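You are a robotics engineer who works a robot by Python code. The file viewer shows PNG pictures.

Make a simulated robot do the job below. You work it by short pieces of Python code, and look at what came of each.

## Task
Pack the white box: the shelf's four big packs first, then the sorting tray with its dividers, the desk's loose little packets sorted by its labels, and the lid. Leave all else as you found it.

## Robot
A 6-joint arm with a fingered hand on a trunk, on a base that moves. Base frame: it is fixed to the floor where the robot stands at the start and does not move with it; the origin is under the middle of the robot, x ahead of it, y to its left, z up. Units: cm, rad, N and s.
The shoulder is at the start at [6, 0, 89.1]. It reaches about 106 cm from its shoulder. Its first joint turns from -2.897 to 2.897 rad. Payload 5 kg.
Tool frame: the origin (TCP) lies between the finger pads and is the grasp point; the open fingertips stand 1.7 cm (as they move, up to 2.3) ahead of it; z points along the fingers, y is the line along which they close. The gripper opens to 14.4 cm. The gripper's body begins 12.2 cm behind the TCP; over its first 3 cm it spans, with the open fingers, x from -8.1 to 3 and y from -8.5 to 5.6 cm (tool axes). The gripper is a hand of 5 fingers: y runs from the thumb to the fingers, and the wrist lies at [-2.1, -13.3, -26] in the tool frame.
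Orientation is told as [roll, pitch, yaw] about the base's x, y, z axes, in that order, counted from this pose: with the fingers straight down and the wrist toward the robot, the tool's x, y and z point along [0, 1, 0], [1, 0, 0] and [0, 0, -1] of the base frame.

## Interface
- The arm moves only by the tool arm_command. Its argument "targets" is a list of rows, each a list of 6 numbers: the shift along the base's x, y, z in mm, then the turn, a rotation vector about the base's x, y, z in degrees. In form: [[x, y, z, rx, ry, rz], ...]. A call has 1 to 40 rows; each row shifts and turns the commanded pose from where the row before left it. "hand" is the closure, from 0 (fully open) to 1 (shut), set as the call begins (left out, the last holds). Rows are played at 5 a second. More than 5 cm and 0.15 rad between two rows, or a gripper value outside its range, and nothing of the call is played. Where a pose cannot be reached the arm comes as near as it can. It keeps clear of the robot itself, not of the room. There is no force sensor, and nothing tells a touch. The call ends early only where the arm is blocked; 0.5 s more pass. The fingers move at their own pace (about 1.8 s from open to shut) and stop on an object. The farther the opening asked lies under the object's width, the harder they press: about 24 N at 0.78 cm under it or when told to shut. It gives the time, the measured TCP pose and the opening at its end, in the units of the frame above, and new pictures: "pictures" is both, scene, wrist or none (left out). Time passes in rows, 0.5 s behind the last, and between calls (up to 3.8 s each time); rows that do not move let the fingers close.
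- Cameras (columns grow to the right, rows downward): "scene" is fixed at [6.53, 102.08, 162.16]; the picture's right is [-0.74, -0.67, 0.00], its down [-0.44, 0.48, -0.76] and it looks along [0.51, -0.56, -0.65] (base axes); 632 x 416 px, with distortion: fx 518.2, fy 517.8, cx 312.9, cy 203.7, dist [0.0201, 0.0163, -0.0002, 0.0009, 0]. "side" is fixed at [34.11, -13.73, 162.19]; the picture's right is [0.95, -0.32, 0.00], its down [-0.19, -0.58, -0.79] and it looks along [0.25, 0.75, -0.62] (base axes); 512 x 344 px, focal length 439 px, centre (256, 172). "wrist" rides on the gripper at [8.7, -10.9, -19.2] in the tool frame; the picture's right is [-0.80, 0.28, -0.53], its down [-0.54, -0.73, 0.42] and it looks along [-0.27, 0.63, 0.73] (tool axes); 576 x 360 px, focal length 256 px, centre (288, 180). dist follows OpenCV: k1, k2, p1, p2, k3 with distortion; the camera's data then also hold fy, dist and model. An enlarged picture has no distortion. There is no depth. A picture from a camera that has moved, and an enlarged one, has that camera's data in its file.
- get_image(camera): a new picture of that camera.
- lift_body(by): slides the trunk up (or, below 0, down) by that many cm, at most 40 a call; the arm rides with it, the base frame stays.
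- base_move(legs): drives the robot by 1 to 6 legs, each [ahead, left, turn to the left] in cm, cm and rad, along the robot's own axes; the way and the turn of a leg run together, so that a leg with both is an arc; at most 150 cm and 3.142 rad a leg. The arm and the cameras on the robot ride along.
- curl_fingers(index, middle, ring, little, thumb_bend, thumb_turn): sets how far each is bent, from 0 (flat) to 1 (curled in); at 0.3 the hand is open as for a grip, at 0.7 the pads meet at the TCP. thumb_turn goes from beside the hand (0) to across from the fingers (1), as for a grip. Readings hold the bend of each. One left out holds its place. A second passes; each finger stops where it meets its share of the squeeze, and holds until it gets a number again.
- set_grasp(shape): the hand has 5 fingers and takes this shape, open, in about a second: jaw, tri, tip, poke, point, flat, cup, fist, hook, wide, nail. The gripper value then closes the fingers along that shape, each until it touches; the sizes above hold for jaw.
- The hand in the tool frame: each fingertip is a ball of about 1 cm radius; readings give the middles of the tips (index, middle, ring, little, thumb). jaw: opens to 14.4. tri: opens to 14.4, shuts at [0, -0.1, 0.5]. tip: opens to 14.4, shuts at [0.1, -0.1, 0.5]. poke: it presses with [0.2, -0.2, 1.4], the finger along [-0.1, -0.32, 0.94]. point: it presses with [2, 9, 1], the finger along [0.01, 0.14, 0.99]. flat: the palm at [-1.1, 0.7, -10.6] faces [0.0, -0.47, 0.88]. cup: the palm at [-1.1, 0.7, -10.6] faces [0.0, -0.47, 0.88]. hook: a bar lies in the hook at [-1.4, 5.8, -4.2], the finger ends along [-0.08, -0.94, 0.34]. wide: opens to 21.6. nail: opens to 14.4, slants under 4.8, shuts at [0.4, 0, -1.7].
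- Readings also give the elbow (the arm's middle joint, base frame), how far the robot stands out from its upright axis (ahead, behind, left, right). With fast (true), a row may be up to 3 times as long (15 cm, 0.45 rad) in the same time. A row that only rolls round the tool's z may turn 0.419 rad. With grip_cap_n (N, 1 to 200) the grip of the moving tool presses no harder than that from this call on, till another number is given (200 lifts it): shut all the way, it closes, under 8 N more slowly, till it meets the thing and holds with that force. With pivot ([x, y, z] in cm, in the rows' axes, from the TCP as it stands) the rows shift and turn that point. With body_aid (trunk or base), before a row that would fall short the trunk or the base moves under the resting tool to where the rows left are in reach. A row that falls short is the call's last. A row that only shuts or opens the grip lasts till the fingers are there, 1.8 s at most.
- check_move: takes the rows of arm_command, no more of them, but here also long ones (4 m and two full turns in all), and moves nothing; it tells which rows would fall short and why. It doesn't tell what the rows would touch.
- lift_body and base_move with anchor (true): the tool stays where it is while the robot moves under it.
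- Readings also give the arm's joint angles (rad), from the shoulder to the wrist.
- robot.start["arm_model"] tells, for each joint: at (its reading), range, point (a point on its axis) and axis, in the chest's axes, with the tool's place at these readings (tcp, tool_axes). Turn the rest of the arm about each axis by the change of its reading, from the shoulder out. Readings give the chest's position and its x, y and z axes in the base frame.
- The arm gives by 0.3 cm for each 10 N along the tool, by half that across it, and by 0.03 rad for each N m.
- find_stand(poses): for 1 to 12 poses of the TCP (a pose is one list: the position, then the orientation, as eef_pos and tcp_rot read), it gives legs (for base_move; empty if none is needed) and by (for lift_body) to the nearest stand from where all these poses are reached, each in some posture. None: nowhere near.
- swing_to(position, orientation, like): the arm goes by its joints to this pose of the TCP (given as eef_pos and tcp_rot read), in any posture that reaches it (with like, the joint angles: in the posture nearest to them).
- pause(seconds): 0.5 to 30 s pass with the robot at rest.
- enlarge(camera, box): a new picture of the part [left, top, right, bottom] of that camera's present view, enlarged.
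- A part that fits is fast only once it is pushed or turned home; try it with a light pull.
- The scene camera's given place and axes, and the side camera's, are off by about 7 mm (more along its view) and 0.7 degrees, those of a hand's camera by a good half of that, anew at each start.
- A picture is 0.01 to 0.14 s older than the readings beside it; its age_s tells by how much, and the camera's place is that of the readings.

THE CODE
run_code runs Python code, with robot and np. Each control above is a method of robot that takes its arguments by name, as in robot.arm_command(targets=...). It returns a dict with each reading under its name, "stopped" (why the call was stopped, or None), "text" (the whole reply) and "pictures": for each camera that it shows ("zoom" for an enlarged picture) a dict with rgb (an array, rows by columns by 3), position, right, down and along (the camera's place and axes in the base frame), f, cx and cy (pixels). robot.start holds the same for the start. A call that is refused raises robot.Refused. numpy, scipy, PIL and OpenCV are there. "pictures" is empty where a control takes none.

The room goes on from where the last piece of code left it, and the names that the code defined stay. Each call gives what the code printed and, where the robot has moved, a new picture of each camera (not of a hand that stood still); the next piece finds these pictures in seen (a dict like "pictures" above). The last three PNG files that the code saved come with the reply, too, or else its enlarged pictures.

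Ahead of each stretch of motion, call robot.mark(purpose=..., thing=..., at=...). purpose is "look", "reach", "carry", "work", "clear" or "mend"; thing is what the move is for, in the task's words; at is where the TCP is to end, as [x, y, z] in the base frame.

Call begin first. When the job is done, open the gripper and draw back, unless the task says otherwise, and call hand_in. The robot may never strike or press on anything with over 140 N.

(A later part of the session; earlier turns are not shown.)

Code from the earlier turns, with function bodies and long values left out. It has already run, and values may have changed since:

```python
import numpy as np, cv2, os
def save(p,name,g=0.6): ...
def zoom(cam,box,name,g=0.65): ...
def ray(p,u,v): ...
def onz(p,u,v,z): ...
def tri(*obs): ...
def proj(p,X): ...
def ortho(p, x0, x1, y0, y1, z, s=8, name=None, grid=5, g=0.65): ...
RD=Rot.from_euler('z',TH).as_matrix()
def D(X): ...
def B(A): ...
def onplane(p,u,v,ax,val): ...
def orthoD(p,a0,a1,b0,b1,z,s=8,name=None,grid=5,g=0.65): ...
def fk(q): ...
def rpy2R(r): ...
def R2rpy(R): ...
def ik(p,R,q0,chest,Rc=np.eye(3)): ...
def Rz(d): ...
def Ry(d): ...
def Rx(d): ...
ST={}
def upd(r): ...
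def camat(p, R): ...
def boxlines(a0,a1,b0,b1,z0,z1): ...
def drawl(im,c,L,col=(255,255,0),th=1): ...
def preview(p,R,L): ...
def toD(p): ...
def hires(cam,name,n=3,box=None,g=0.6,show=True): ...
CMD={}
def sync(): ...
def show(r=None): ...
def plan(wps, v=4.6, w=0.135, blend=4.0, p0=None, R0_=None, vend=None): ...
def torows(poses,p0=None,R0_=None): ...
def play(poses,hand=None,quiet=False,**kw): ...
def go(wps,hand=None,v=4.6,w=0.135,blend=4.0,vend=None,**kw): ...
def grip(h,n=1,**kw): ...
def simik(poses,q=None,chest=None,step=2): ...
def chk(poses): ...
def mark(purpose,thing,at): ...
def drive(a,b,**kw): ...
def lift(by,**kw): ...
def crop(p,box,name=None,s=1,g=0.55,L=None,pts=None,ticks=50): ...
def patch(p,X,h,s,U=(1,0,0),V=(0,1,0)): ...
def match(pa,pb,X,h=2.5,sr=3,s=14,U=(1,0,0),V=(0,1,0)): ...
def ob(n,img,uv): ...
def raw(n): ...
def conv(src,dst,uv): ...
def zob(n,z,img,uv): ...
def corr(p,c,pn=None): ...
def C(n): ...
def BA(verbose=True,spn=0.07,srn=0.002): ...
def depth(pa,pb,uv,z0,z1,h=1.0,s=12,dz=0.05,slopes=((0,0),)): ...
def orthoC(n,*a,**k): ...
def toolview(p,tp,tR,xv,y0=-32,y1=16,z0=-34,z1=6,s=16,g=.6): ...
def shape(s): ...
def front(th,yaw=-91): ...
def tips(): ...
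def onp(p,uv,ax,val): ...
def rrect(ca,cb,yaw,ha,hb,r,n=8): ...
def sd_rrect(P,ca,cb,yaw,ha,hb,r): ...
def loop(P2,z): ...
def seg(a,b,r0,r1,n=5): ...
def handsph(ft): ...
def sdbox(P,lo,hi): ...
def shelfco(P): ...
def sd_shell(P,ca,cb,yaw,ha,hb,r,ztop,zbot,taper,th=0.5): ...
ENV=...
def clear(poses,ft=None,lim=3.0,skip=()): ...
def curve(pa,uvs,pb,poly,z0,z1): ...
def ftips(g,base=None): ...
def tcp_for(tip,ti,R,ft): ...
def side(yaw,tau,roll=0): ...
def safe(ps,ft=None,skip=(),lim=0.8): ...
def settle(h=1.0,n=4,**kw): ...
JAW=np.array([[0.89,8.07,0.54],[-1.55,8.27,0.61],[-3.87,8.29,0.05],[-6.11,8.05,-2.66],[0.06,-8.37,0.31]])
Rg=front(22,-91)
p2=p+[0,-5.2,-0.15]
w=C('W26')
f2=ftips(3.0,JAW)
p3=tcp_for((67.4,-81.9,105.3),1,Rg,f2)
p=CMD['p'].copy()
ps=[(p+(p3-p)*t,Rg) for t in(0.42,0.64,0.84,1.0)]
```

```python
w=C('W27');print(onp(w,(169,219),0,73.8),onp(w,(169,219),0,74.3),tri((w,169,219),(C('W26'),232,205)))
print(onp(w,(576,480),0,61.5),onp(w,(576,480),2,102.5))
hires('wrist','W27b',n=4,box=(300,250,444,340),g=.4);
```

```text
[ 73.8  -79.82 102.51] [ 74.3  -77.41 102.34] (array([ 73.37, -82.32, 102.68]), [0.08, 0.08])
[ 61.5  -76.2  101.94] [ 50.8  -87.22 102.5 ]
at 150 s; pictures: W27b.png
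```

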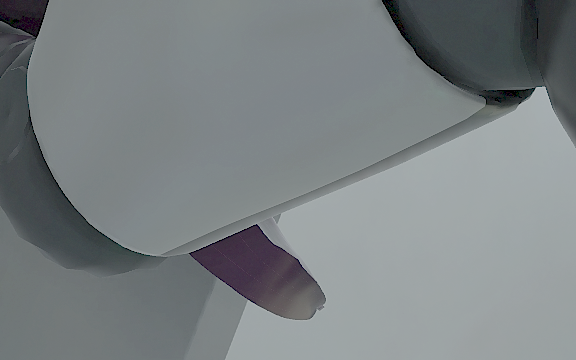

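```python
p=CMD['p'].copy()
play([(p+[-0.1,0.05,0.25],Rg),(p+[-0.15,0.1,0.45],Rg)]+[(p+[-0.2,0.1,0.5],Rg)]*7,hand=1.0,grip_cap_n=22);print(ST['fingertips'])
mark('carry','big pack: toffee, upper shelf',(97,-11,83))
p=CMD['p'].copy();go([(p+[0.8,2.5,2.5],front(25,-91))],v=1.2);print(ST['fingertips'])
hires('wrist','W28',n=2,g=.45);
```

```text
t 152.3 p [ 68.92 -80.27 103.87] err [0.14 0.05 0.16] rerr [ 0.17  0.28 -0.02] open 0.17 q [ 0.17  0.47  0.    2.07 -2.69  1.85  2.02] chest [ 20.86 -27.32 102.99] stopped None
[[ 0.97  0.86  0.59]
 [-1.59  0.75  0.51]
 [-3.85  0.42  0.12]
 [-6.09  0.65 -1.74]
 [ 0.21 -1.2   0.34]]
t 153.9 p [ 69.64 -77.77 106.24] err [0.07 0.05 0.03] rerr [ 0.09  0.24 -0.02] open 0.0 q [ 0.11  0.38  0.    2.08 -2.58  1.78  1.96] chest [ 20.88 -27.33 102.98] stopped None
[[ 0.97  0.86  0.59]
 [-1.45  0.44  0.32]
 [-3.86  0.31  0.09]
 [-6.09  0.65 -1.74]
 [ 0.21 -1.2   0.34]]
at 154 s; pictures: scene, wrist, side, W28.png
```

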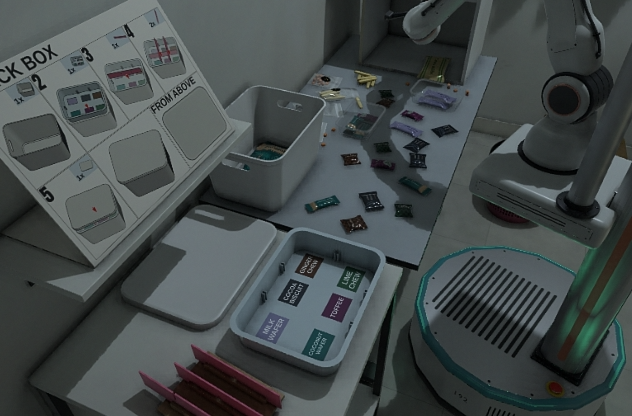

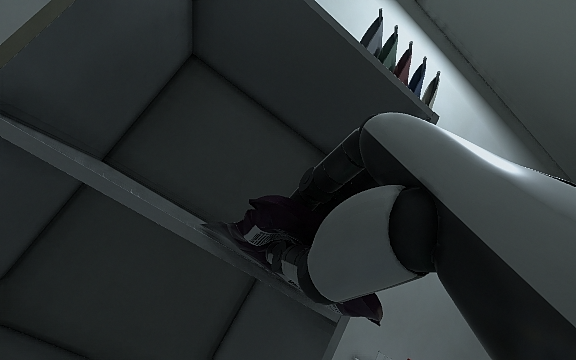

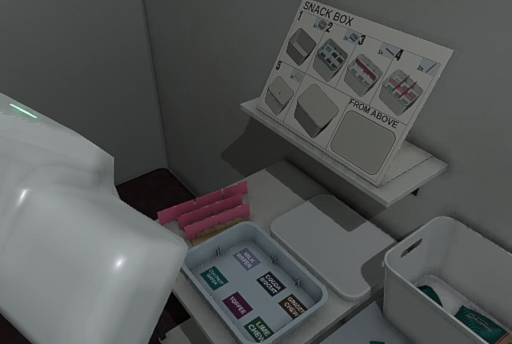

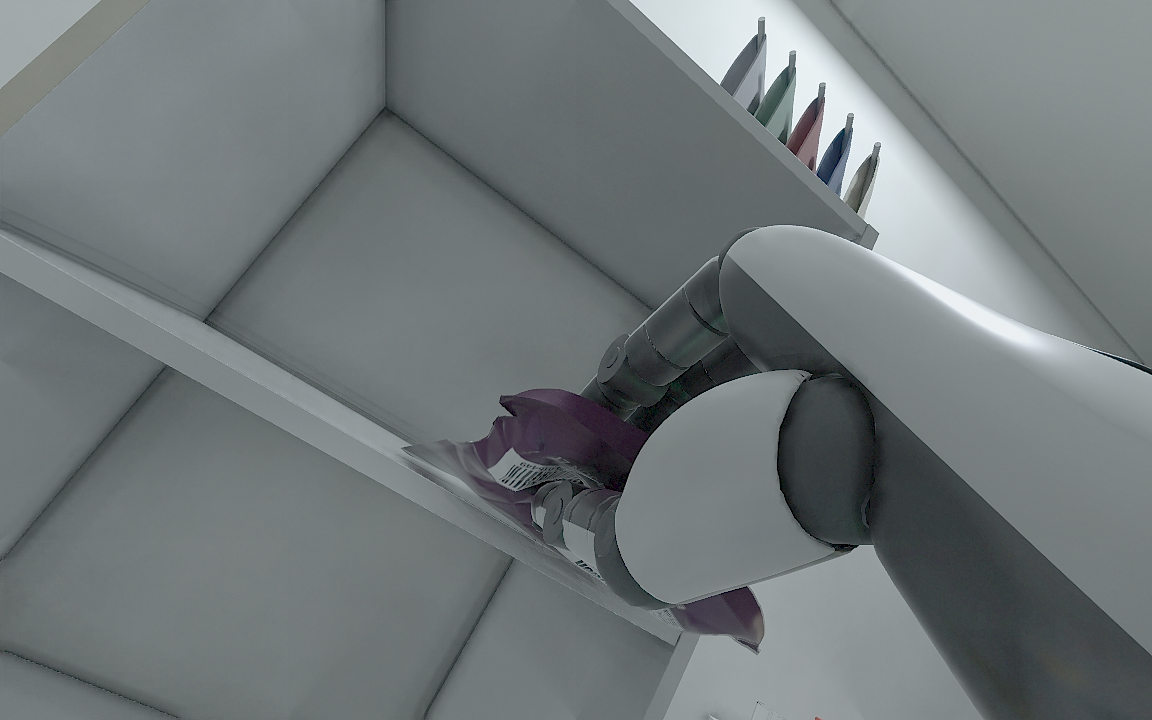

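```python
ps=plan([((72,-66,108),front(35,-88)),((84,-44,110),front(62,-55)),((99,-15,107),front(68,-12)),((101,-12.3,99),front(68,-8))],v=4,blend=7)
simik(ps);safe(ps);play(ps);print(ST['fingertips'])
hires('scene','SC29',n=4,box=(190,20,348,210));hires('wrist','W29',n=2);
```

```text
ik err 0.0 maxstep [0.14 0.12 0.   0.11 0.22 0.2  0.18] 
 end [-0.66  0.4   0.    1.67 -1.46  0.48  1.45] min [-0.66 -0.03  0.    1.66 -2.54  0.48  1.23] max [ 0.07  0.4   0.    2.15 -1.29  1.77  1.95]
clear {} of 22
t 163.1 p [101.07 -12.17  99.04] err [0.07 0.13 0.04] rerr [-0.11 -0.04 -0.27] open 0.0 q [-0.66  0.39  0.    1.67 -1.46  0.48  1.46] chest [ 21.03 -27.19 103.03] stopped None
[[ 1.01  1.26  0.85]
 [-1.64  0.04  0.24]
 [-3.86  0.31  0.09]
 [-6.09  0.65 -1.74]
 [ 0.59 -1.03  0.28]]
at 164 s; pictures: scene, wrist, side, SC29.png, W29.png
```

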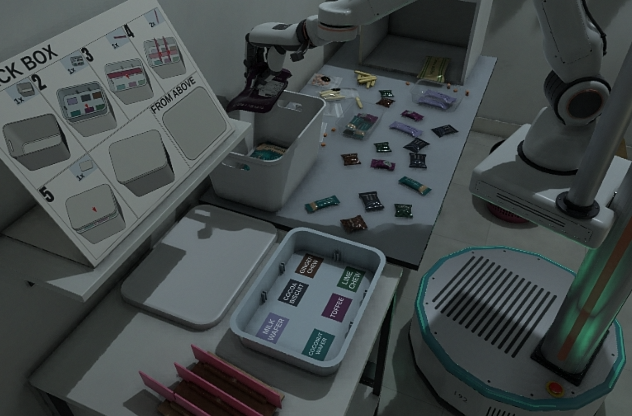

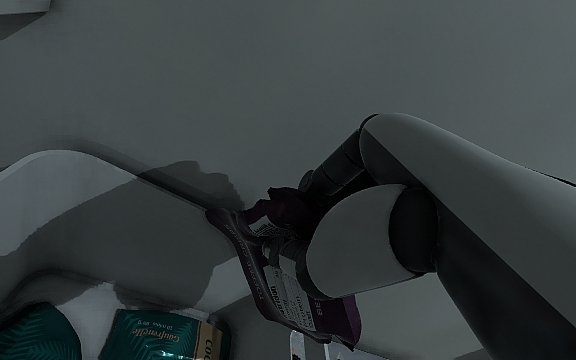

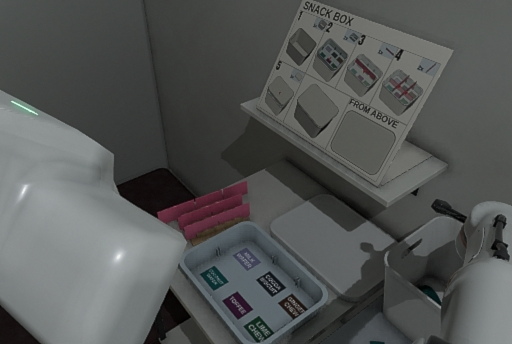

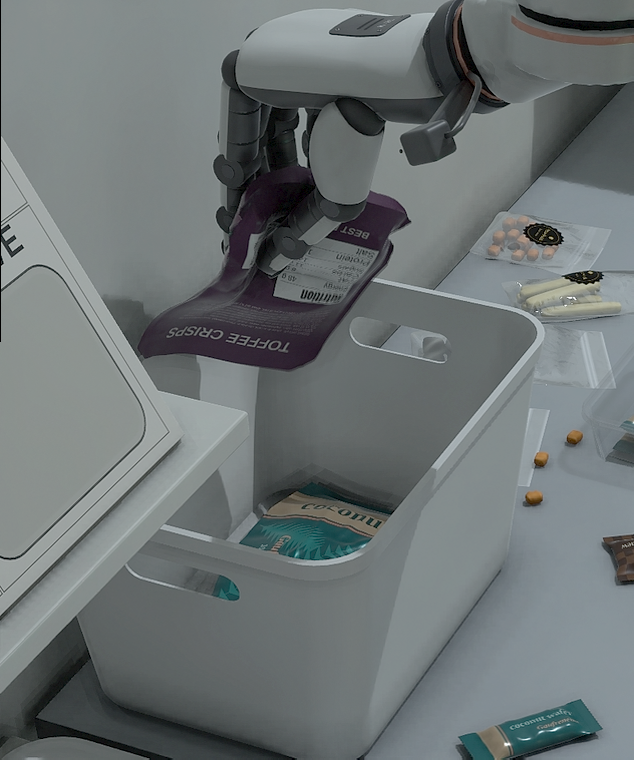

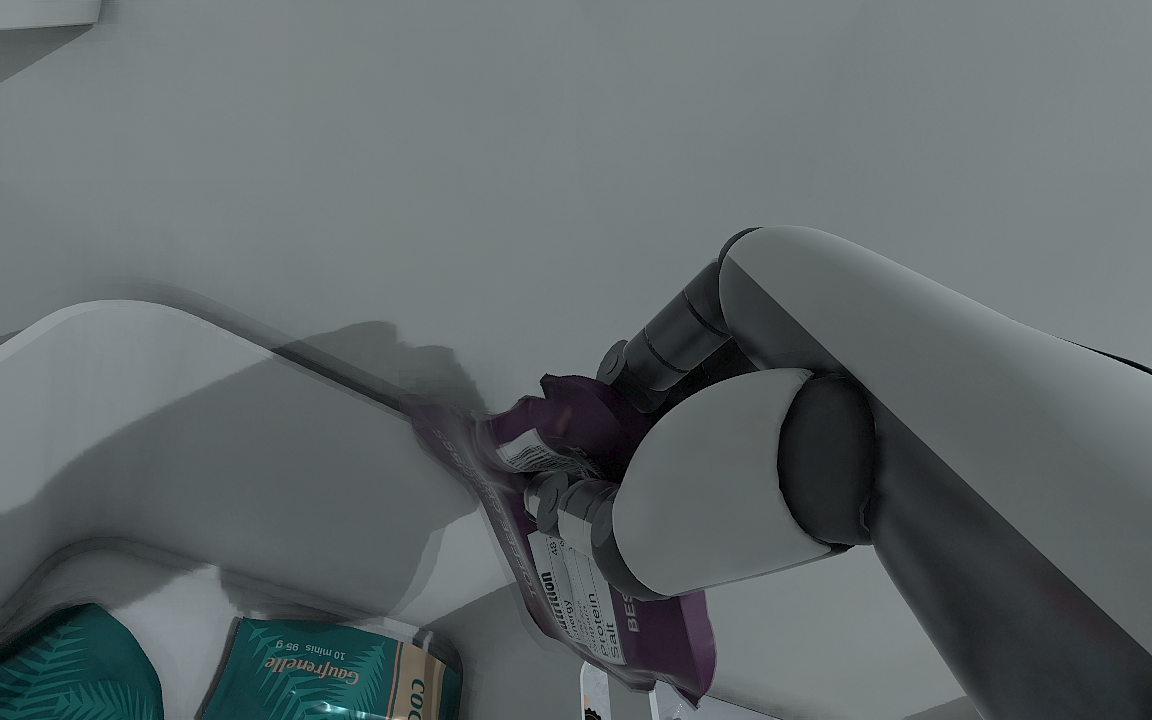

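```python
s,w=C('SC29'),C('W29');cs=[]
for a,b in(((139,357),(400,398)),((411,221),(697,706)),((315,360),(530,615)),((290,369),(513,570))):
    x,e=tri((s,*a),(w,*b));cs.append(ST['R'].T@(x-ST['p']));print(x,e,cs[-1])
cs=np.array(cs)
for R in(front(68,-8),front(80,-8),front(90,-8),front(90,-30),front(90,10)): print(cs@R.T)
```

```text
[107.26  -5.16  93.06] [0.4, 0.4] [7.84 2.5  7.45]
[ 92.86 -16.62  99.82] [0.08, 0.08] [-5.59 -6.65 -3.52]
[101.75 -18.2   86.93] [0.46, 0.46] [-5.85 -3.12 11.81]
[103.22 -16.35  87.35] [1.03, 1.03] [-3.81 -1.87 11.86]
[[  6.15   7.05  -5.97]
 [ -8.19  -4.49   0.77]
 [  0.7   -6.   -12.12]
 [  2.15  -4.15 -11.7 ]]
[[  4.81   7.24  -6.9 ]
 [ -7.87  -4.54   2.31]
 [ -1.83  -5.65 -12.17]
 [ -0.32  -3.8  -12.01]]
[[  3.57   7.41  -7.45]
 [ -7.37  -4.61   3.52]
 [ -3.91  -5.36 -11.81]
 [ -2.38  -3.51 -11.86]]
[[  6.09   5.54  -7.45]
 [ -8.56  -1.52   3.52]
 [ -5.63  -3.5  -11.81]
 [ -3.52  -2.36 -11.86]]
[[  1.1    8.15  -7.45]
 [ -5.58  -6.66   3.52]
 [ -2.06  -6.3  -11.81]
 [ -1.18  -4.07 -11.86]]
at 164 s; pictures: none, as the robot has not moved
```

```python
ps=plan([((99.4,-12.3,96),front(68,-8)),((99.6,-12.3,87.5),front(68,-8)),((96.8,-10,81.5),front(78,-8))],v=3,blend=2)
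safe(ps);safe(ps[-1:],ftips(6,JAW));play(ps)
mark('clear','big pack: toffee, upper shelf',(96,-11,99))
grip(0.58,n=2)
ps=plan([((98,-9.5,89),front(84,-8)),((95.5,-11,99),front(93,-10))],v=3.5);safe(ps);play(ps)
hires('wrist','W30',n=2);hires('scene','SC30',n=4,box=(190,70,348,174));
```

```text
clear {'box': (2.4, 'wrist', 8)} of 9
clear {'box': (2.4, 'wrist', 0)} of 1
t 170.9 p [96.77 -9.98 81.43] err [-0.03  0.02 -0.07] rerr [0.06 0.02 0.13] open 0.0 q [-0.69  0.59  0.    1.75 -1.67  0.43  1.79] chest [ 21.04 -27.19 103.02] stopped None
t 173.0 p [96.76 -9.96 81.43] err [-0.04  0.04 -0.07] rerr [0.06 0.02 0.01] open 6.0 q [-0.69  0.59  0.    1.75 -1.66  0.43  1.79] chest [ 21.04 -27.18 103.02] stopped None
clear {} of 8
t 175.1 p [ 95.5  -10.96  99.15] err [0.   0.04 0.15] rerr [-0.08  0.23 -0.28] open 6.02 q [-0.64  0.45  0.    1.39 -0.62  0.93  0.43] chest [ 21.03 -27.19 103.02] stopped None
at 176 s; pictures: scene, wrist, side, W30.png, SC30.png
```

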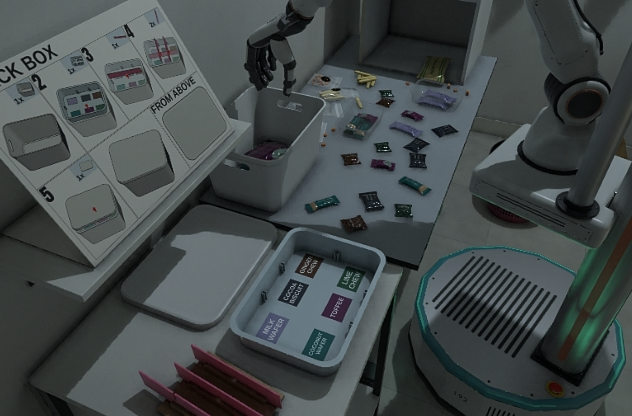

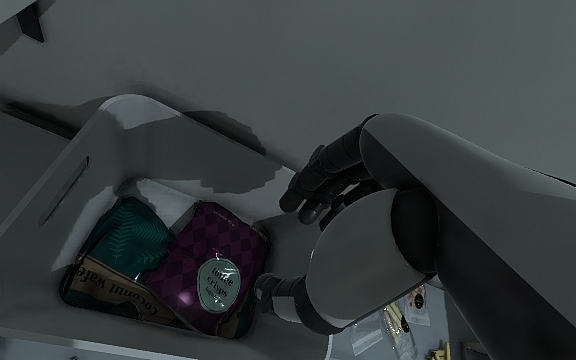

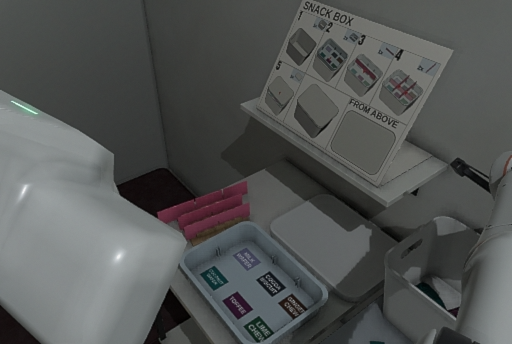

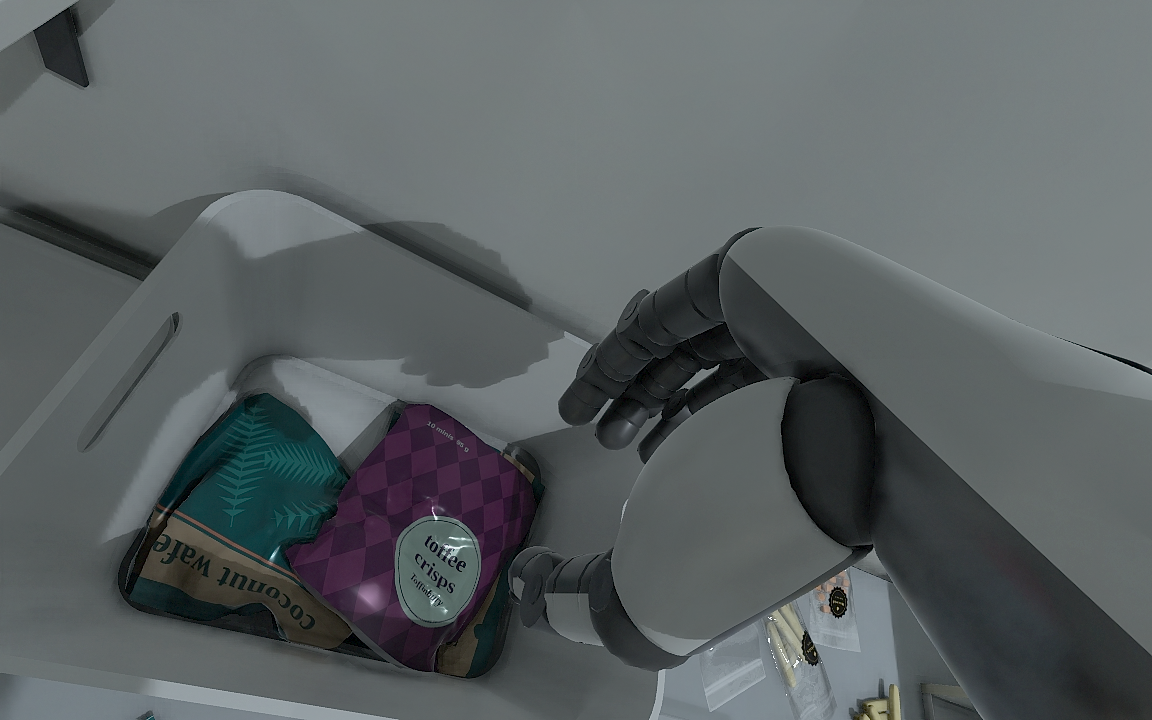

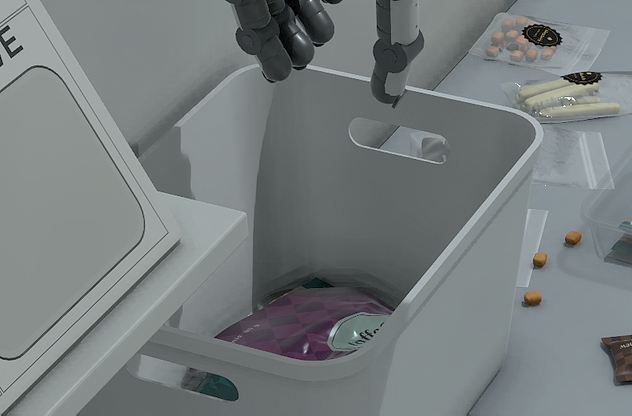

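```python
Rg=side(-5,35,15);ft=ST['fingertips'].copy()
p0=tcp_for((94.6,-77,74.65),0,Rg,ft);print(p0,p0+ft@Rg.T)
mark('mend','biscuit stick that the pouch turned',p0)
ps=plan([((92,-40,99),side(-8,10,5)),(p0+[0,3,8],Rg),(p0+[0,0,2.3],Rg)],blend=8);simik(ps);safe(ps,skip=('sticks',));clear([(p0,Rg)],skip=('sticks',))
play(ps);print(tips())
hires('wrist','W31',n=4,box=(100,90,380,330),g=.5);hires('scene','SC31',n=6,box=(330,45,435,114),g=.5);
```

```text
[ 90.87 -76.46  76.47] [[ 94.6  -77.    74.65]
 [ 94.43 -78.88  76.09]
 [ 94.41 -80.66  77.77]
 [ 95.12 -81.49  80.36]
 [ 86.85 -75.66  76.99]]
ik err 0.0 maxstep [0.14 0.15 0.   0.12 0.13 0.06 0.17] 
 end [ 0.17  0.91  0.    1.21 -0.91  0.6  -0.11] min [-0.61  0.33  0.    1.21 -0.91  0.6  -0.17] max [ 0.17  0.91  0.    1.57 -0.49  0.91  0.41]
clear {'sh_far': (-0.0, 'little', 17)} of 18
Traceback (most recent call last):
  File "code68", line 5, in <module>
    ps=plan([((92,-40,99),side(-8,10,5)),(p0+[0,3,8],Rg),(p0+[0,0,2.3],Rg)],blend=8);simik(ps);safe(ps,skip=('sticks',));clear([(p0,Rg)],skip=('sticks',))
                                                                                               ~~~~^^^^^^^^^^^^^^^^^^^^^
  File "code42", line 4, in safe
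    if bad: raise RuntimeError('too close %s'%bad)
            ^^^^^^^^^^^^^^^^^^^^^^^^^^^^^^^^^^^^^^
RuntimeError: too close {'sh_far': (-0.0, 'little', 17)}
at 176 s; pictures: none, as the robot has not moved
```

```python
Rg=side(-42,35,15)
p0=tcp_for((94.6,-77,74.65),0,Rg,ft);print(p0,p0+ft@Rg.T)
mark('mend','biscuit stick that the pouch turned',p0)
ps=plan([((92,-40,99),side(-18,10,5)),(p0+[0,3,8],Rg),(p0+[0,0,2.3],Rg)],blend=8);simik(ps);safe(ps,skip=('sticks',));safe([(p0,Rg)],skip=('sticks','desk'))
play(ps);print(tips())
hires('wrist','W31',n=4,box=(100,90,380,330),g=.5);hires('scene','SC31',n=6,box=(330,45,435,114),g=.5);
```

```text
[ 91.94 -74.33  76.47] [[ 94.6  -77.    74.65]
 [ 93.33 -78.4   76.09]
 [ 92.25 -79.81  77.77]
 [ 92.32 -80.9   80.36]
 [ 89.22 -71.27  76.99]]
ik err 0.0 maxstep [0.12 0.3  0.   0.41 0.14 0.22 0.13] 
 end [ 0.08  1.38  0.    0.34 -1.15  1.51 -0.07] min [-0.62  0.35  0.    0.34 -1.15  0.9  -0.07] max [ 0.08  1.38  0.    1.53 -0.62  1.51  0.43]
clear {'sh_far': (0.3, 'little', 17)} of 18
Traceback (most recent call last):
  File "code69", line 5, in <module>
    ps=plan([((92,-40,99),side(-18,10,5)),(p0+[0,3,8],Rg),(p0+[0,0,2.3],Rg)],blend=8);simik(ps);safe(ps,skip=('sticks',));safe([(p0,Rg)],skip=('sticks','desk'))
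                                                                                                ~~~~^^^^^^^^^^^^^^^^^^^^^
  File "code42", line 4, in safe
    if bad: raise RuntimeError('too close %s'%bad)
            ^^^^^^^^^^^^^^^^^^^^^^^^^^^^^^^^^^^^^^
RuntimeError: too close {'sh_far': (0.3, 'little', 17)}
at 176 s; pictures: none, as the robot has not moved
```

```python
for yaw,tau,roll in[(-10,50,10),(-10,55,12),(10,50,15),(0,55,20),(-20,55,15)]:
    R=side(yaw,tau,roll);p0=tcp_for((94.6,-76.4,74.65),0,R,ft);print(yaw,tau,roll,(p0+ft@R.T)[[1,4]].ravel(),end=' ');clear([(p0,R),(p0+[-.8,4.2,0],R)],skip=('desk',));simik([(p0,R)])
```

```text
-10 50 10 [ 94.33 -77.83  76.53  86.84 -74.31  76.29] clear {'sh_far': (2.3, 'little', 0), 'sticks': (-0.7, 'thumb', 1)} of 2
ik err 0.0 maxstep [0. 0. 0. 0. 0. 0. 0.] 
 end [ 0.07  0.95  0.    1.35 -1.7   0.7   0.63] min [ 0.07  0.95  0.    1.35 -1.7   0.7   0.63] max [ 0.07  0.95  0.    1.35 -1.7   0.7   0.63]
-10 55 12 [ 94.37 -77.66  76.65  86.97 -73.95  76.39] clear {'sh_far': (2.8, 'little', 0), 'sticks': (-0.6, 'thumb', 1), 'tub2': (2.1, 'cam', 1)} of 2
ik err 0.0 maxstep [0. 0. 0. 0. 0. 0. 0.] 
 end [ 0.04  1.    0.    1.32 -1.77  0.82  0.6 ] min [ 0.04  1.    0.    1.32 -1.77  0.82  0.6 ] max [ 0.04  1.    0.    1.32 -1.77  0.82  0.6 ]
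10 50 15 [ 94.85 -77.83  76.53  86.67 -76.53  76.74] clear {'sh_far': (2.4, 'ring', 0), 'sticks': (-0.3, 'thumb', 1)} of 2
ik err 0.0 maxstep [0. 0. 0. 0. 0. 0. 0.] 
 end [ 0.15  0.87  0.    1.49 -1.96  0.42  0.77] min [ 0.15  0.87  0.    1.49 -1.96  0.42  0.77] max [ 0.15  0.87  0.    1.49 -1.96  0.42  0.77]
0 55 20 [ 94.6  -77.68  76.65  87.   -74.43  77.01] clear {'sh_far': (2.7, 'ring', 0), 'sticks': (-0.2, 'index', 1), 'tub2': (2.7, 'cam', 1)} of 2
ik err 0.0 maxstep [0. 0. 0. 0. 0. 0. 0.] 
 end [ 0.04  0.99  0.    1.3  -1.71  0.79  0.46] min [ 0.04  0.99  0.    1.3  -1.71  0.79  0.46] max [ 0.04  0.99  0.    1.3  -1.71  0.79  0.46]
-20 55 15 [ 94.16 -77.6   76.65  87.73 -72.39  76.62] clear {'sh_far': (2.7, 'little', 0), 'sticks': (-0.4, 'thumb', 0)} of 2
ik err 0.0 maxstep [0. 0. 0. 0. 0. 0. 0.] 
 end [-0.01  1.14  0.    1.02 -1.56  1.1   0.32] min [-0.01  1.14  0.    1.02 -1.56  1.1   0.32] max [-0.01  1.14  0.    1.02 -1.56  1.1   0.32]
at 176 s; pictures: none, as the robot has not moved
```

```python
ENV['sticks']=lambda P:sdbox(P,(85.3,-75,73),(93,-65,75.3))
Rg=side(3,52,22)
p0=tcp_for((94.6,-76.5,74.65),0,Rg,ft);print(p0,p0+ft@Rg.T)
mark('mend','biscuit stick that the pouch turned',p0)
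ps=plan([((92,-38,100),side(-5,15,8)),(p0+[0,3,9],Rg),(p0+[0,0,2.3],Rg)],blend=8);simik(ps);safe(ps)
play(ps);print(tips())
hires('wrist','W31',n=4,box=(130,90,380,300),g=.5);hires('scene','SC31',n=6,box=(330,45,435,114),g=.5);
```

```text
[ 91.01 -75.6   76.6 ] [[ 94.6  -76.5   74.65]
 [ 94.68 -77.88  76.58]
 [ 94.92 -79.1   78.69]
 [ 95.91 -79.1   81.32]
 [ 87.01 -74.84  77.27]]
ik err 0.0 maxstep [0.12 0.15 0.   0.08 0.24 0.05 0.18] 
 end [ 0.06  0.94  0.    1.3  -1.55  0.73  0.31] min [-0.62  0.36  0.    1.3  -1.55  0.73 -0.08] max [ 0.06  0.94  0.    1.51 -0.6   0.94  0.4 ]
clear {'sh_far': (2.4, 'little', 17), 'sticks': (1.7, 'index', 17)} of 18
t 180.3 p [ 91.25 -75.44  79.  ] err [0.24 0.16 0.1 ] rerr [ 0.11  0.22 -0.11] open 6.02 q [ 0.06  0.94  0.    1.29 -1.54  0.74  0.29] chest [ 21.11 -27.44 103.03] stopped None
[[ 94.83 -76.34  77.03]
 [ 94.91 -77.72  78.96]
 [ 95.16 -78.94  81.07]
 [ 96.16 -78.95  83.7 ]
 [ 87.25 -74.67  79.69]]
at 180 s; pictures: scene, wrist, side, W31.png, SC31.png
```

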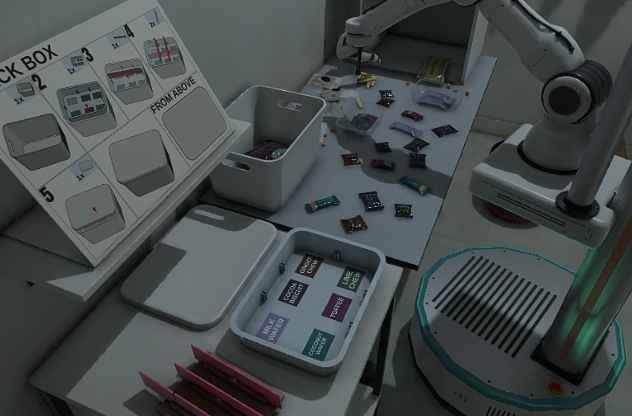

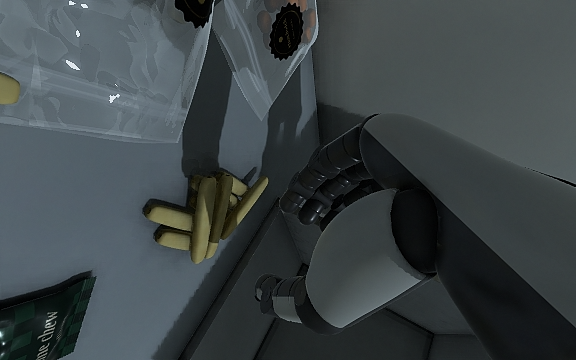

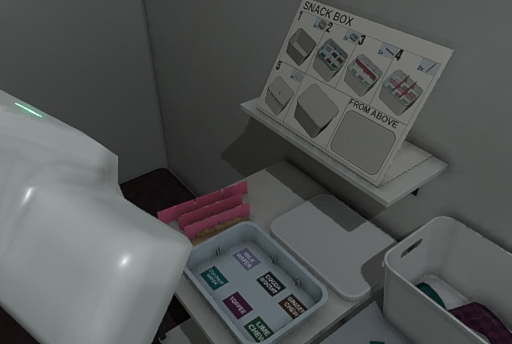

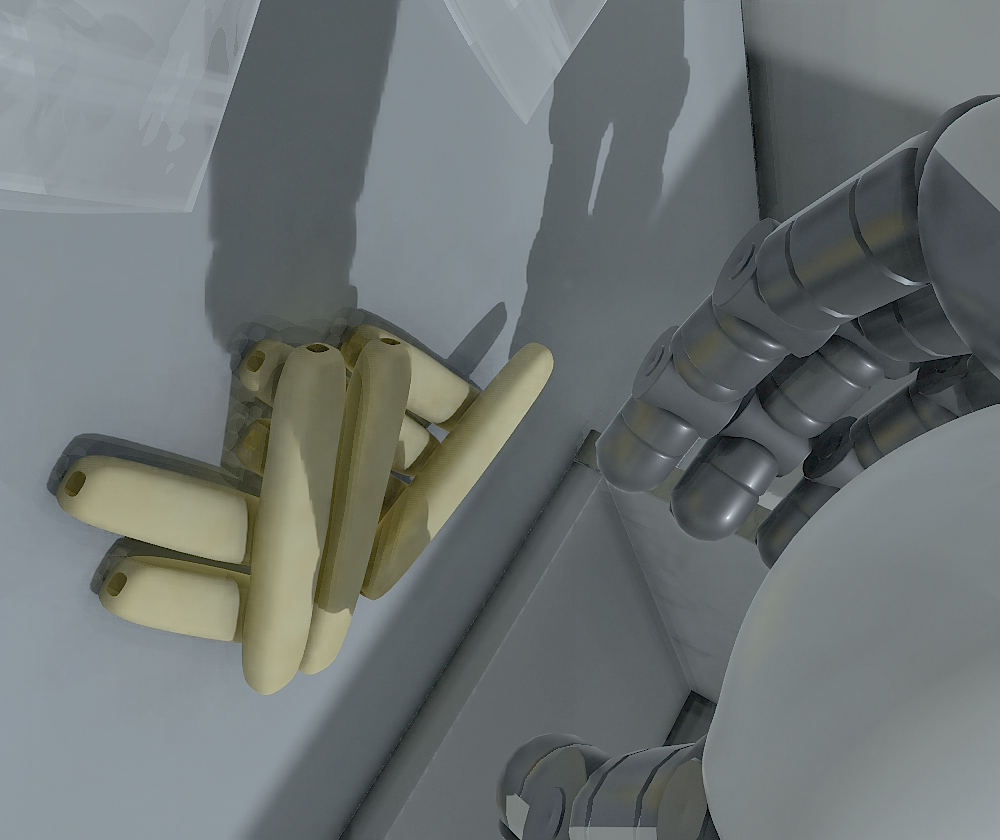

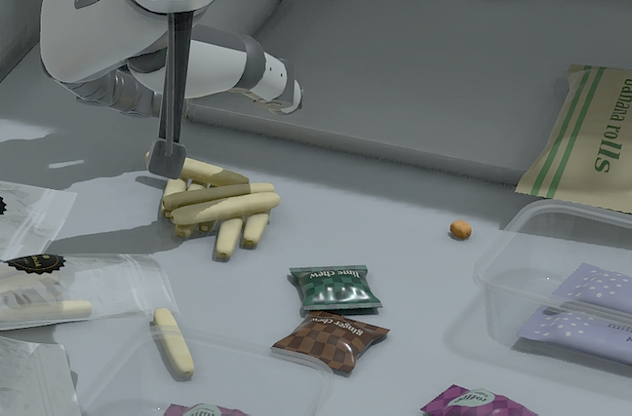

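```python
print(tri((C('W31'),538,360),(C('W13'),414,167)))
off=np.array([-0.2,-0.15,-0.08]);ft=ST['fingertips'].copy()
T=lambda x:(tcp_for(x,0,Rg,ft)+off,Rg)
go([T((94.6,-76.8,74.55)),T((94.35,-74.2,74.6)),T((94.05,-73.0,74.62))],v=0.8,blend=0.5);print(tips()[0])
hires('wrist','W32',n=4,box=(130,90,380,300),g=.5);hires('scene','SC32',n=6,box=(330,45,435,114),g=.5);
```

```text
(array([ 95.24, -74.55,  74.19]), [0.15, 0.15])
t 183.2 p [ 90.31 -72.19  76.54] err [0.05 0.06 0.05] rerr [ 0.11  0.22 -0.11] open 6.02 q [ 0.02  0.93  0.    1.38 -1.63  0.76  0.43] chest [ 21.1  -27.42 103.03] stopped None
[ 93.89 -73.09  74.57]
at 183 s; pictures: scene, wrist, side, W32.png, SC32.png
```

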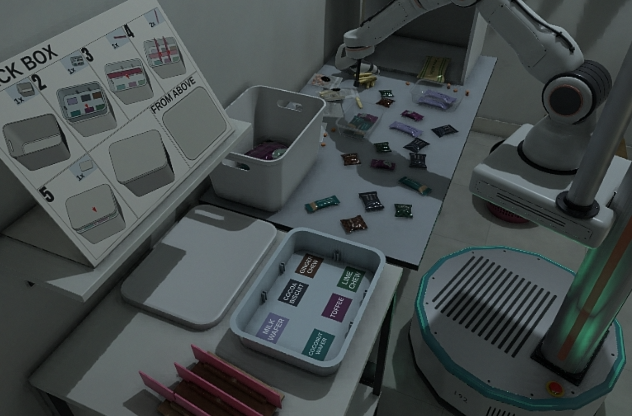

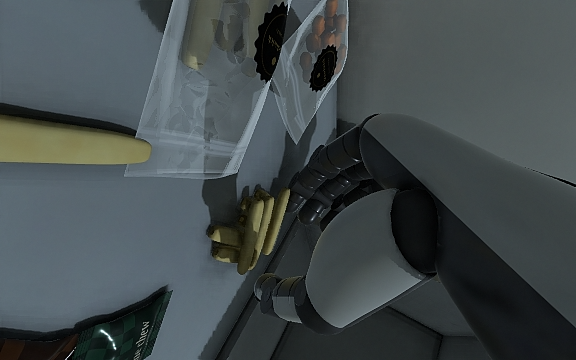

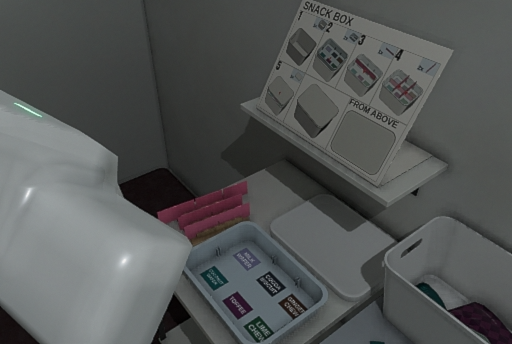

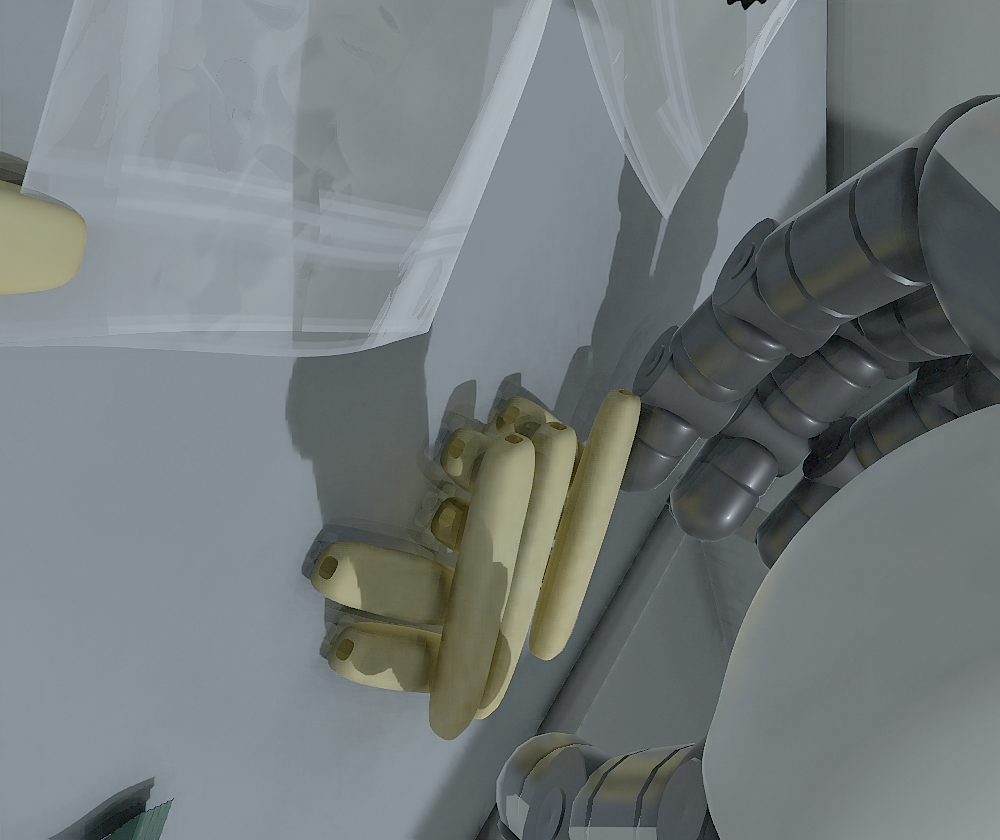

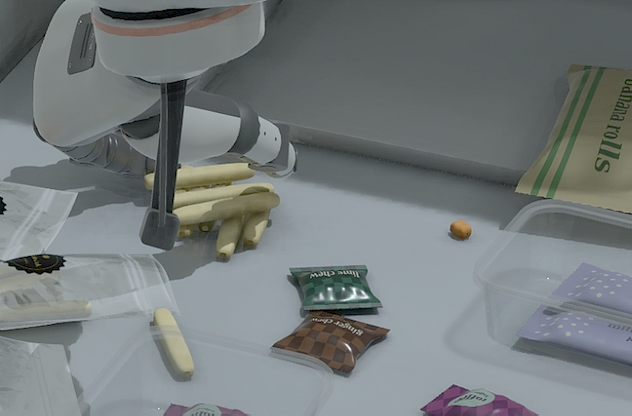

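```python
a=tri((C('W32'),622,396),(C('SC32'),147,182))[0];b=tri((C('W32'),548,645),(C('SC32'),250,170))[0];print(a,b,np.degrees(np.arctan2(a[1]-b[1],a[0]-b[0])))
print(onz(C('SC32'),147,182,74.25),onz(C('SC32'),250,170,74.25))
print('orig 48 deg',camat(ST['p'],ST['R'])['position'])
```

```text
[ 93.32 -68.44  75.52] [ 88.82 -74.56  74.55] 53.71898118430133
[ 94.08 -70.85  74.25] [ 88.81 -74.86  74.25]
orig 48 deg [ 86.4  -49.83  83.3 ]
at 183 s; pictures: none, as the robot has not moved
```

```python
TRI=np.array([[1.3,8.15,0.6],[-1.3,8.28,0.62],[-3.5,-1.0,-7.9],[-5.15,-1.2,-8.8],[0.06,-8.37,0.33]])
ftt=ftips(10,TRI)
for yaw,tau,bb in[(4,32,-85),(0,32,-85),(-4,32,-85.5),(0,36,-85.5)]:
    R=side(yaw,tau,-3);T=ftt@R.T;z=75.28-min(T[0,2],T[4,2]);m=(T[:2,:2].mean(0)+T[4,:2])/2
    p=np.r_[np.array([68.5,bb])-m,z];print(yaw,tau,p,(p+T)[[0,1,4]].ravel(),end=' ');clear([(p,R),(p+[0,0,4],R)],ftt,skip=('sh_bot','desk'));simik([(p,R)],q=np.array([.5,.6,0,1.7,-.5,.3,-.5]))
```

```text
4 32 [ 68.51 -84.77  76.21] [ 74.45 -83.4   75.28  74.61 -85.61  76.64  62.47 -85.49  75.63] clear {'sh_near': (0.1, 'wrist', 0), 'sh_mid': (1.5, 'wrist', 1)} of 2
ik err 0.0 maxstep [0. 0. 0. 0. 0. 0. 0.] 
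 end [ 0.71  0.63  0.    1.86 -1.13 -0.5   0.21] min [ 0.71  0.63  0.    1.86 -1.13 -0.5   0.21] max [ 0.71  0.63  0.    1.86 -1.13 -0.5   0.21]
0 32 [ 68.53 -84.78  76.21] [ 74.55 -83.82  75.28  74.55 -86.04  76.64  62.45 -85.07  75.63] clear {'sh_near': (0.9, 'wrist', 0), 'sh_mid': (2.0, 'palm', 1)} of 2
ik err 0.0 maxstep [0. 0. 0. 0. 0. 0. 0.] 
 end [ 0.69  0.62  0.    1.88 -1.   -0.44  0.12] min [ 0.69  0.62  0.    1.88 -1.   -0.44  0.12] max [ 0.69  0.62  0.    1.88 -1.   -0.44  0.12]
-4 32 [ 68.54 -85.28  76.21] [ 74.62 -84.75  75.28  74.46 -86.96  76.64  62.46 -85.15  75.63] clear {'sh_near': (1.2, 'wrist', 0), 'sh_mid': (2.0, 'palm', 1)} of 2
ik err 0.0 maxstep [0. 0. 0. 0. 0. 0. 0.] 
 end [ 0.67  0.62  0.    1.88 -0.88 -0.39  0.03] min [ 0.67  0.62  0.    1.88 -0.88 -0.39  0.03] max [ 0.67  0.62  0.    1.88 -0.88 -0.39  0.03]
0 36 [ 68.53 -85.25  76.27] [ 74.55 -84.36  75.28  74.55 -86.48  76.79  62.45 -85.58  75.71] clear {'sh_near': (1.5, 'wrist', 0), 'sh_mid': (2.5, 'palm', 1)} of 2
ik err 0.0 maxstep [0. 0. 0. 0. 0. 0. 0.] 
 end [ 0.68  0.62  0.    1.91 -0.78 -0.46 -0.13] min [ 0.68  0.62  0.    1.91 -0.78 -0.46 -0.13] max [ 0.68  0.62  0.    1.91 -0.78 -0.46 -0.13]
at 183 s; pictures: none, as the robot has not moved
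```

```python
Rb=side(-4,37,-3);T=ftt@Rb.T;pb=np.r_[np.array([68.5,-85.3])-(T[:2,:2].mean(0)+T[4,:2])/2,75.28-min(T[0,2],T[4,2])]
p=CMD['p'].copy()
full=plan([(p+[0.3,-1.0,0.5],Rg),(p+[-1,-0.5,5],Rg),(pb+[3,7,6],Rb),(pb+[0,1,4],Rb),(pb,Rb)],v=4,blend=3)
clear(full,ftt)
for dz in(0,-12,-20):
    c=D(ST['chest position'])+[0,0,dz];o=simik(full,chest=c,step=1);print(o[:,4:].T)
chk(full)
```

```text
clear {'desk': (0.6, 'index', 0), 'sticks': (1.7, 'index', 1), 'sh_near': (2.7, 'wrist', 11), 'sh_bot': (0.1, 'index', 11)} of 12
ik err 5.971 maxstep [0.1  0.11 0.   0.16 0.48 0.15 0.5 ] 
 end [ 0.51  0.61  0.    1.86 -2.86  0.2   1.81] min [ 0.03  0.44  0.    1.37 -2.86  0.16  0.38] max [ 0.51  0.92  0.    2.   -1.6   0.75  1.85]
[[-1.62 -1.6  -1.63 -1.77 -2.02 -2.5  -2.86 -2.86 -2.86 -2.86 -2.86 -2.86 -2.86]
 [ 0.75  0.75  0.68  0.52  0.39  0.28  0.23  0.19  0.16  0.16  0.18  0.2   0.2 ]
 [ 0.4   0.38  0.45  0.67  0.98  1.48  1.84  1.85  1.84  1.82  1.81  1.81  1.81]]
ik err 0.0 maxstep [0.11 0.12 0.   0.16 1.32 0.19 1.31] 
 end [ 0.64  0.38  0.    1.93  1.77  0.26 -2.94] min [ 0.03  0.22  0.    1.37 -1.41  0.04 -2.94] max [0.64 0.74 0.   1.99 1.77 0.82 0.22]
[[-1.41 -1.38 -1.35 -1.33 -1.3  -1.2   0.12  1.35  1.42  1.53  1.69  1.77  1.77]
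 [ 0.81  0.82  0.74  0.57  0.39  0.2   0.04  0.15  0.21  0.24  0.26  0.26  0.26]
 [ 0.1   0.05  0.07  0.16  0.22  0.2  -1.07 -2.39 -2.53 -2.68 -2.85 -2.94 -2.94]]
ik err 0.0 maxstep [0.11 0.12 0.   0.16 0.61 0.17 0.58] 
 end [ 0.64  0.26  0.    1.87  1.01  0.29 -2.18] min [ 0.03  0.12  0.    1.31 -1.28  0.26 -2.18] max [ 0.64  0.65  0.    1.9   1.01  0.91 -0.13]
[[-1.28 -1.25 -1.2  -1.11 -0.95 -0.65 -0.04  0.47  0.67  0.8   0.93  1.01  1.01]
 [ 0.89  0.91  0.84  0.67  0.5   0.35  0.26  0.29  0.32  0.32  0.3   0.29  0.29]
 [-0.13 -0.17 -0.18 -0.16 -0.21 -0.44 -1.02 -1.57 -1.82 -1.97 -2.1  -2.18 -2.18]]
would fall short: row 7, 8, 9, 11 (row 7: joint 4 at its end (1 is at the shoulder); short by 1.3 cm and 0.035 rad; another posture of the arm reaches the last pose; with body_aid the robot looks for a place from which the rows are in reach)
fingertips at the last pose, as now bent (base frame): [[96.3, -56.6, 75.5], [96.7, -58.3, 77.0], [97.2, -59.9, 78.8], [97.6, -60.4, 81.5], [88.7, -59.4, 75.8]]
at 183 s; pictures: scene, wrist, side
```

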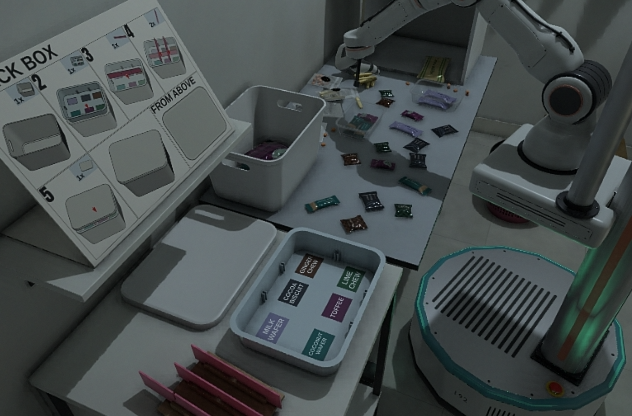

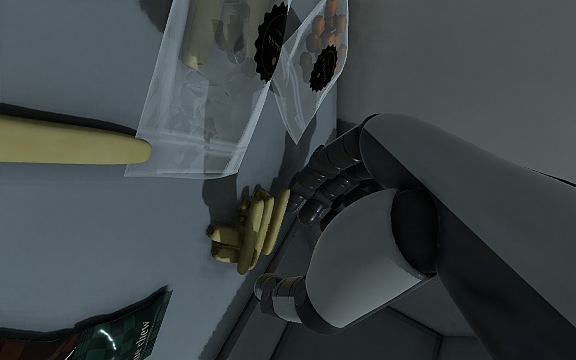

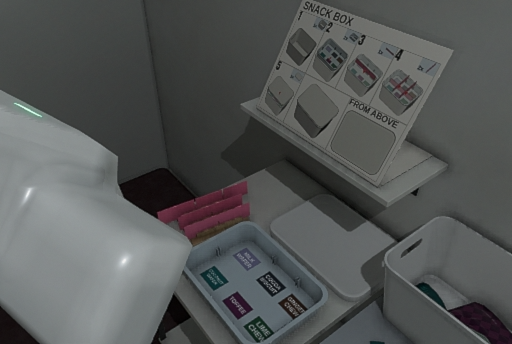

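```python
for yaw,tau,roll in[(-10,38,-2),(-14,36,-2),(-14,42,-2),(-18,36,-2),(-18,42,-2)]:
    Rb=side(yaw,tau,roll);T=ftt@Rb.T;pb=np.r_[np.array([68.5,-85.3])-(T[:2,:2].mean(0)+T[4,:2])/2,75.28-min(T[0,2],T[4,2])]
    full=plan([(p+[0.3,-1.0,0.5],Rg),(p+[-1,-0.5,5],Rg),(pb+[3,7,6],Rb),(pb+[0,1,4],Rb),(pb,Rb)],v=4,blend=3)
    print(yaw,tau,(pb+T)[[0,1,4]].ravel());o=simik(full,step=1)
```

```text
-10 38 [ 74.64 -85.32  75.28  74.28 -87.35  76.86  62.54 -84.27  75.92]
ik err 3.378 maxstep [0.1  0.1  0.   0.15 0.46 0.12 0.47] 
 end [ 0.51  0.61  0.    1.89 -2.86  0.28  1.83] min [ 0.03  0.44  0.    1.37 -2.86  0.24  0.38] max [ 0.51  0.92  0.    2.02 -1.6   0.75  1.87]
-14 36 [ 74.63 -85.72  75.28  74.12 -87.77  76.79  62.62 -83.85  75.89]
ik err 2.223 maxstep [0.09 0.1  0.   0.15 0.4  0.12 0.41] 
 end [ 0.52  0.61  0.    1.89 -2.86  0.27  1.89] min [ 0.03  0.44  0.    1.37 -2.86  0.23  0.38] max [ 0.52  0.92  0.    2.02 -1.6   0.75  1.94]
-14 42 [ 74.61 -85.8   75.28  74.14 -87.68  77.    62.62 -83.86  76.  ]
ik err 1.683 maxstep [0.08 0.09 0.   0.15 0.3  0.09 0.32] 
 end [ 0.5   0.62  0.    1.93 -2.86  0.42  1.78] min [ 0.03  0.45  0.    1.37 -2.86  0.38  0.38] max [ 0.5   0.92  0.    2.05 -1.6   0.75  1.8 ]
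-18 36 [ 74.59 -86.15  75.28  73.93 -88.16  76.79  62.74 -83.45  75.89]
ik err 0.87 maxstep [0.09 0.09 0.   0.14 0.3  0.1  0.32] 
 end [ 0.53  0.62  0.    1.9  -2.86  0.31  1.92] min [ 0.03  0.45  0.    1.37 -2.86  0.27  0.38] max [ 0.53  0.92  0.    2.   -1.6   0.75  1.93]
-18 42 [ 74.56 -86.22  75.28  73.96 -88.07  77.    62.74 -83.45  76.  ]
ik err 0.266 maxstep [0.08 0.09 0.   0.14 0.24 0.08 0.26] 
 end [ 0.5   0.63  0.    1.94 -2.86  0.46  1.8 ] min [ 0.03  0.46  0.    1.37 -2.86  0.41  0.38] max [ 0.5   0.92  0.    2.03 -1.6   0.75  1.8 ]
at 183 s; pictures: none, as the robot has not moved
```

```python
for yaw,tau,roll,dz in[(-10,40,-2,-10),(-12,40,-2,-13),(-8,42,-2,-13),(-12,38,-2,-16)]:
    Rb=side(yaw,tau,roll);T=ftt@Rb.T;pb=np.r_[np.array([68.5,-85.3])-(T[:2,:2].mean(0)+T[4,:2])/2,75.28-min(T[0,2],T[4,2])]
    full=plan([(p+[0.3,-1.0,0.5],Rg),(p+[-1,-0.5,5],Rg),(pb+[3,7,6],Rb),(pb+[0,1,4],Rb),(pb,Rb),(pb+[2,8,6],Rb),((78,-60,96),side(-10,25)),((96,-4,100),side(0,15)),((97,-3,82),side(0,15))],v=4,blend=3)
    print(yaw,tau,dz);o=simik(full,step=1,chest=D(ST['chest position'])+[0,0,dz])
```

```text
-10 40 -10
ik err 1.535 maxstep [0.1  0.11 0.   0.16 0.98 0.16 0.92] 
 end [-0.83  0.67  0.    1.26 -0.95  0.98  0.53] min [-0.83 -0.03  0.    1.02 -2.86  0.08 -0.38] max [ 0.53  0.76  0.    2.07 -0.48  1.33  1.91]
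-12 40 -13
ik err 0.404 maxstep [0.1  0.11 0.   0.16 1.28 0.15 1.26] 
 end [-0.83  0.65  0.    1.22 -0.93  1.03  0.46] min [-0.83 -0.04  0.    0.92 -2.86  0.04 -0.44] max [ 0.55  0.72  0.    2.04 -0.47  1.41  1.92]
-8 42 -13
ik err 1.639 maxstep [0.1  0.12 0.   0.17 1.36 0.17 1.32] 
 end [-0.83  0.65  0.    1.22 -0.93  1.03  0.46] min [-0.83 -0.04  0.    0.92 -2.86  0.04 -0.45] max [ 0.53  0.72  0.    2.07 -0.47  1.41  1.88]
-12 38 -16
ik err 0.0 maxstep [0.1  0.11 0.   0.15 1.12 0.16 1.14] 
 end [-0.83  0.63  0.    1.17 -0.92  1.1   0.39] min [-0.83 -0.04  0.    0.79 -1.34  0.04 -1.72] max [0.56 0.69 0.   1.99 0.79 1.52 0.39]
at 183 s; pictures: none, as the robot has not moved
```

```python
def qposes(q0,q1,n=12):
    out=[];Rc=ST['chest axes'].T
    for t in np.linspace(0,1,n):
        p_,R_,_=fk(q0+(q1-q0)*t);out.append((D(ST['chest position']+Rc@p_),RD.T@Rc@R_))
    return out
def iksol(p,R,like): return ik(B(p),RD@R,np.array(like,float),ST['chest position'],ST['chest axes'].T)
def swing(p,R,like):
    r=upd(robot.swing_to(position=[float(x) for x in B(p)],orientation=[float(x) for x in R2rpy(RD@R)],like=[float(x) for x in like]))
    CMD['p']=np.array(p,float);CMD['R']=R;show(r);return r
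Rb=side(0,36,-3);T=ftt@Rb.T;pb=np.r_[np.array([68.5,-85.3])-(T[:2,:2].mean(0)+T[4,:2])/2,75.28-min(T[0,2],T[4,2])]
p=CMD['p'].copy()
mark('clear','biscuit stick that the pouch turned',p+[-2,2,11])
ps=plan([(p+[0.4,-1.0,0.4],Rg),(p+[0,-0.5,4],Rg),(p+[-3,2,11],side(2,46,14))],v=3,blend=1.5);clear(ps);play(ps)
pre=pb+[1.5,11,9];q1,e=iksol(pre,Rb,[.6,.5,0,2,-.8,-.45,-.1]);print(q1,e)
qs=qposes(ST['joint angles'],q1);print(np.array([x for x,_ in qs])[::2]);clear(qs,TRI)
hires('scene','SC33',n=6,box=(330,45,435,114),g=.5);
```

```text
clear {'desk': (1.1, 'index', 0), 'sticks': (0.2, 'index', 0)} of 7
t 185.1 p [ 87.25 -70.29  87.52] err [-0.01 -0.04  0.03] rerr [0.05 0.   0.05] open 6.02 q [ 0.07  0.58  0.    1.64 -1.42  0.55  0.32] chest [ 21.07 -27.42 103.03] stopped None
[ 0.51  0.27  0.    2.18 -0.65 -0.3  -0.2 ] 4.290365068729326e-14
[[ 87.47 -70.45  87.6 ]
 [ 83.82 -71.26  85.77]
 [ 80.47 -71.76  84.58]
 [ 77.39 -72.19  84.03]
 [ 74.48 -72.73  84.11]
 [ 71.56 -73.53  84.76]]
clear {} of 12
at 185 s; pictures: scene, wrist, side, SC33.png
```

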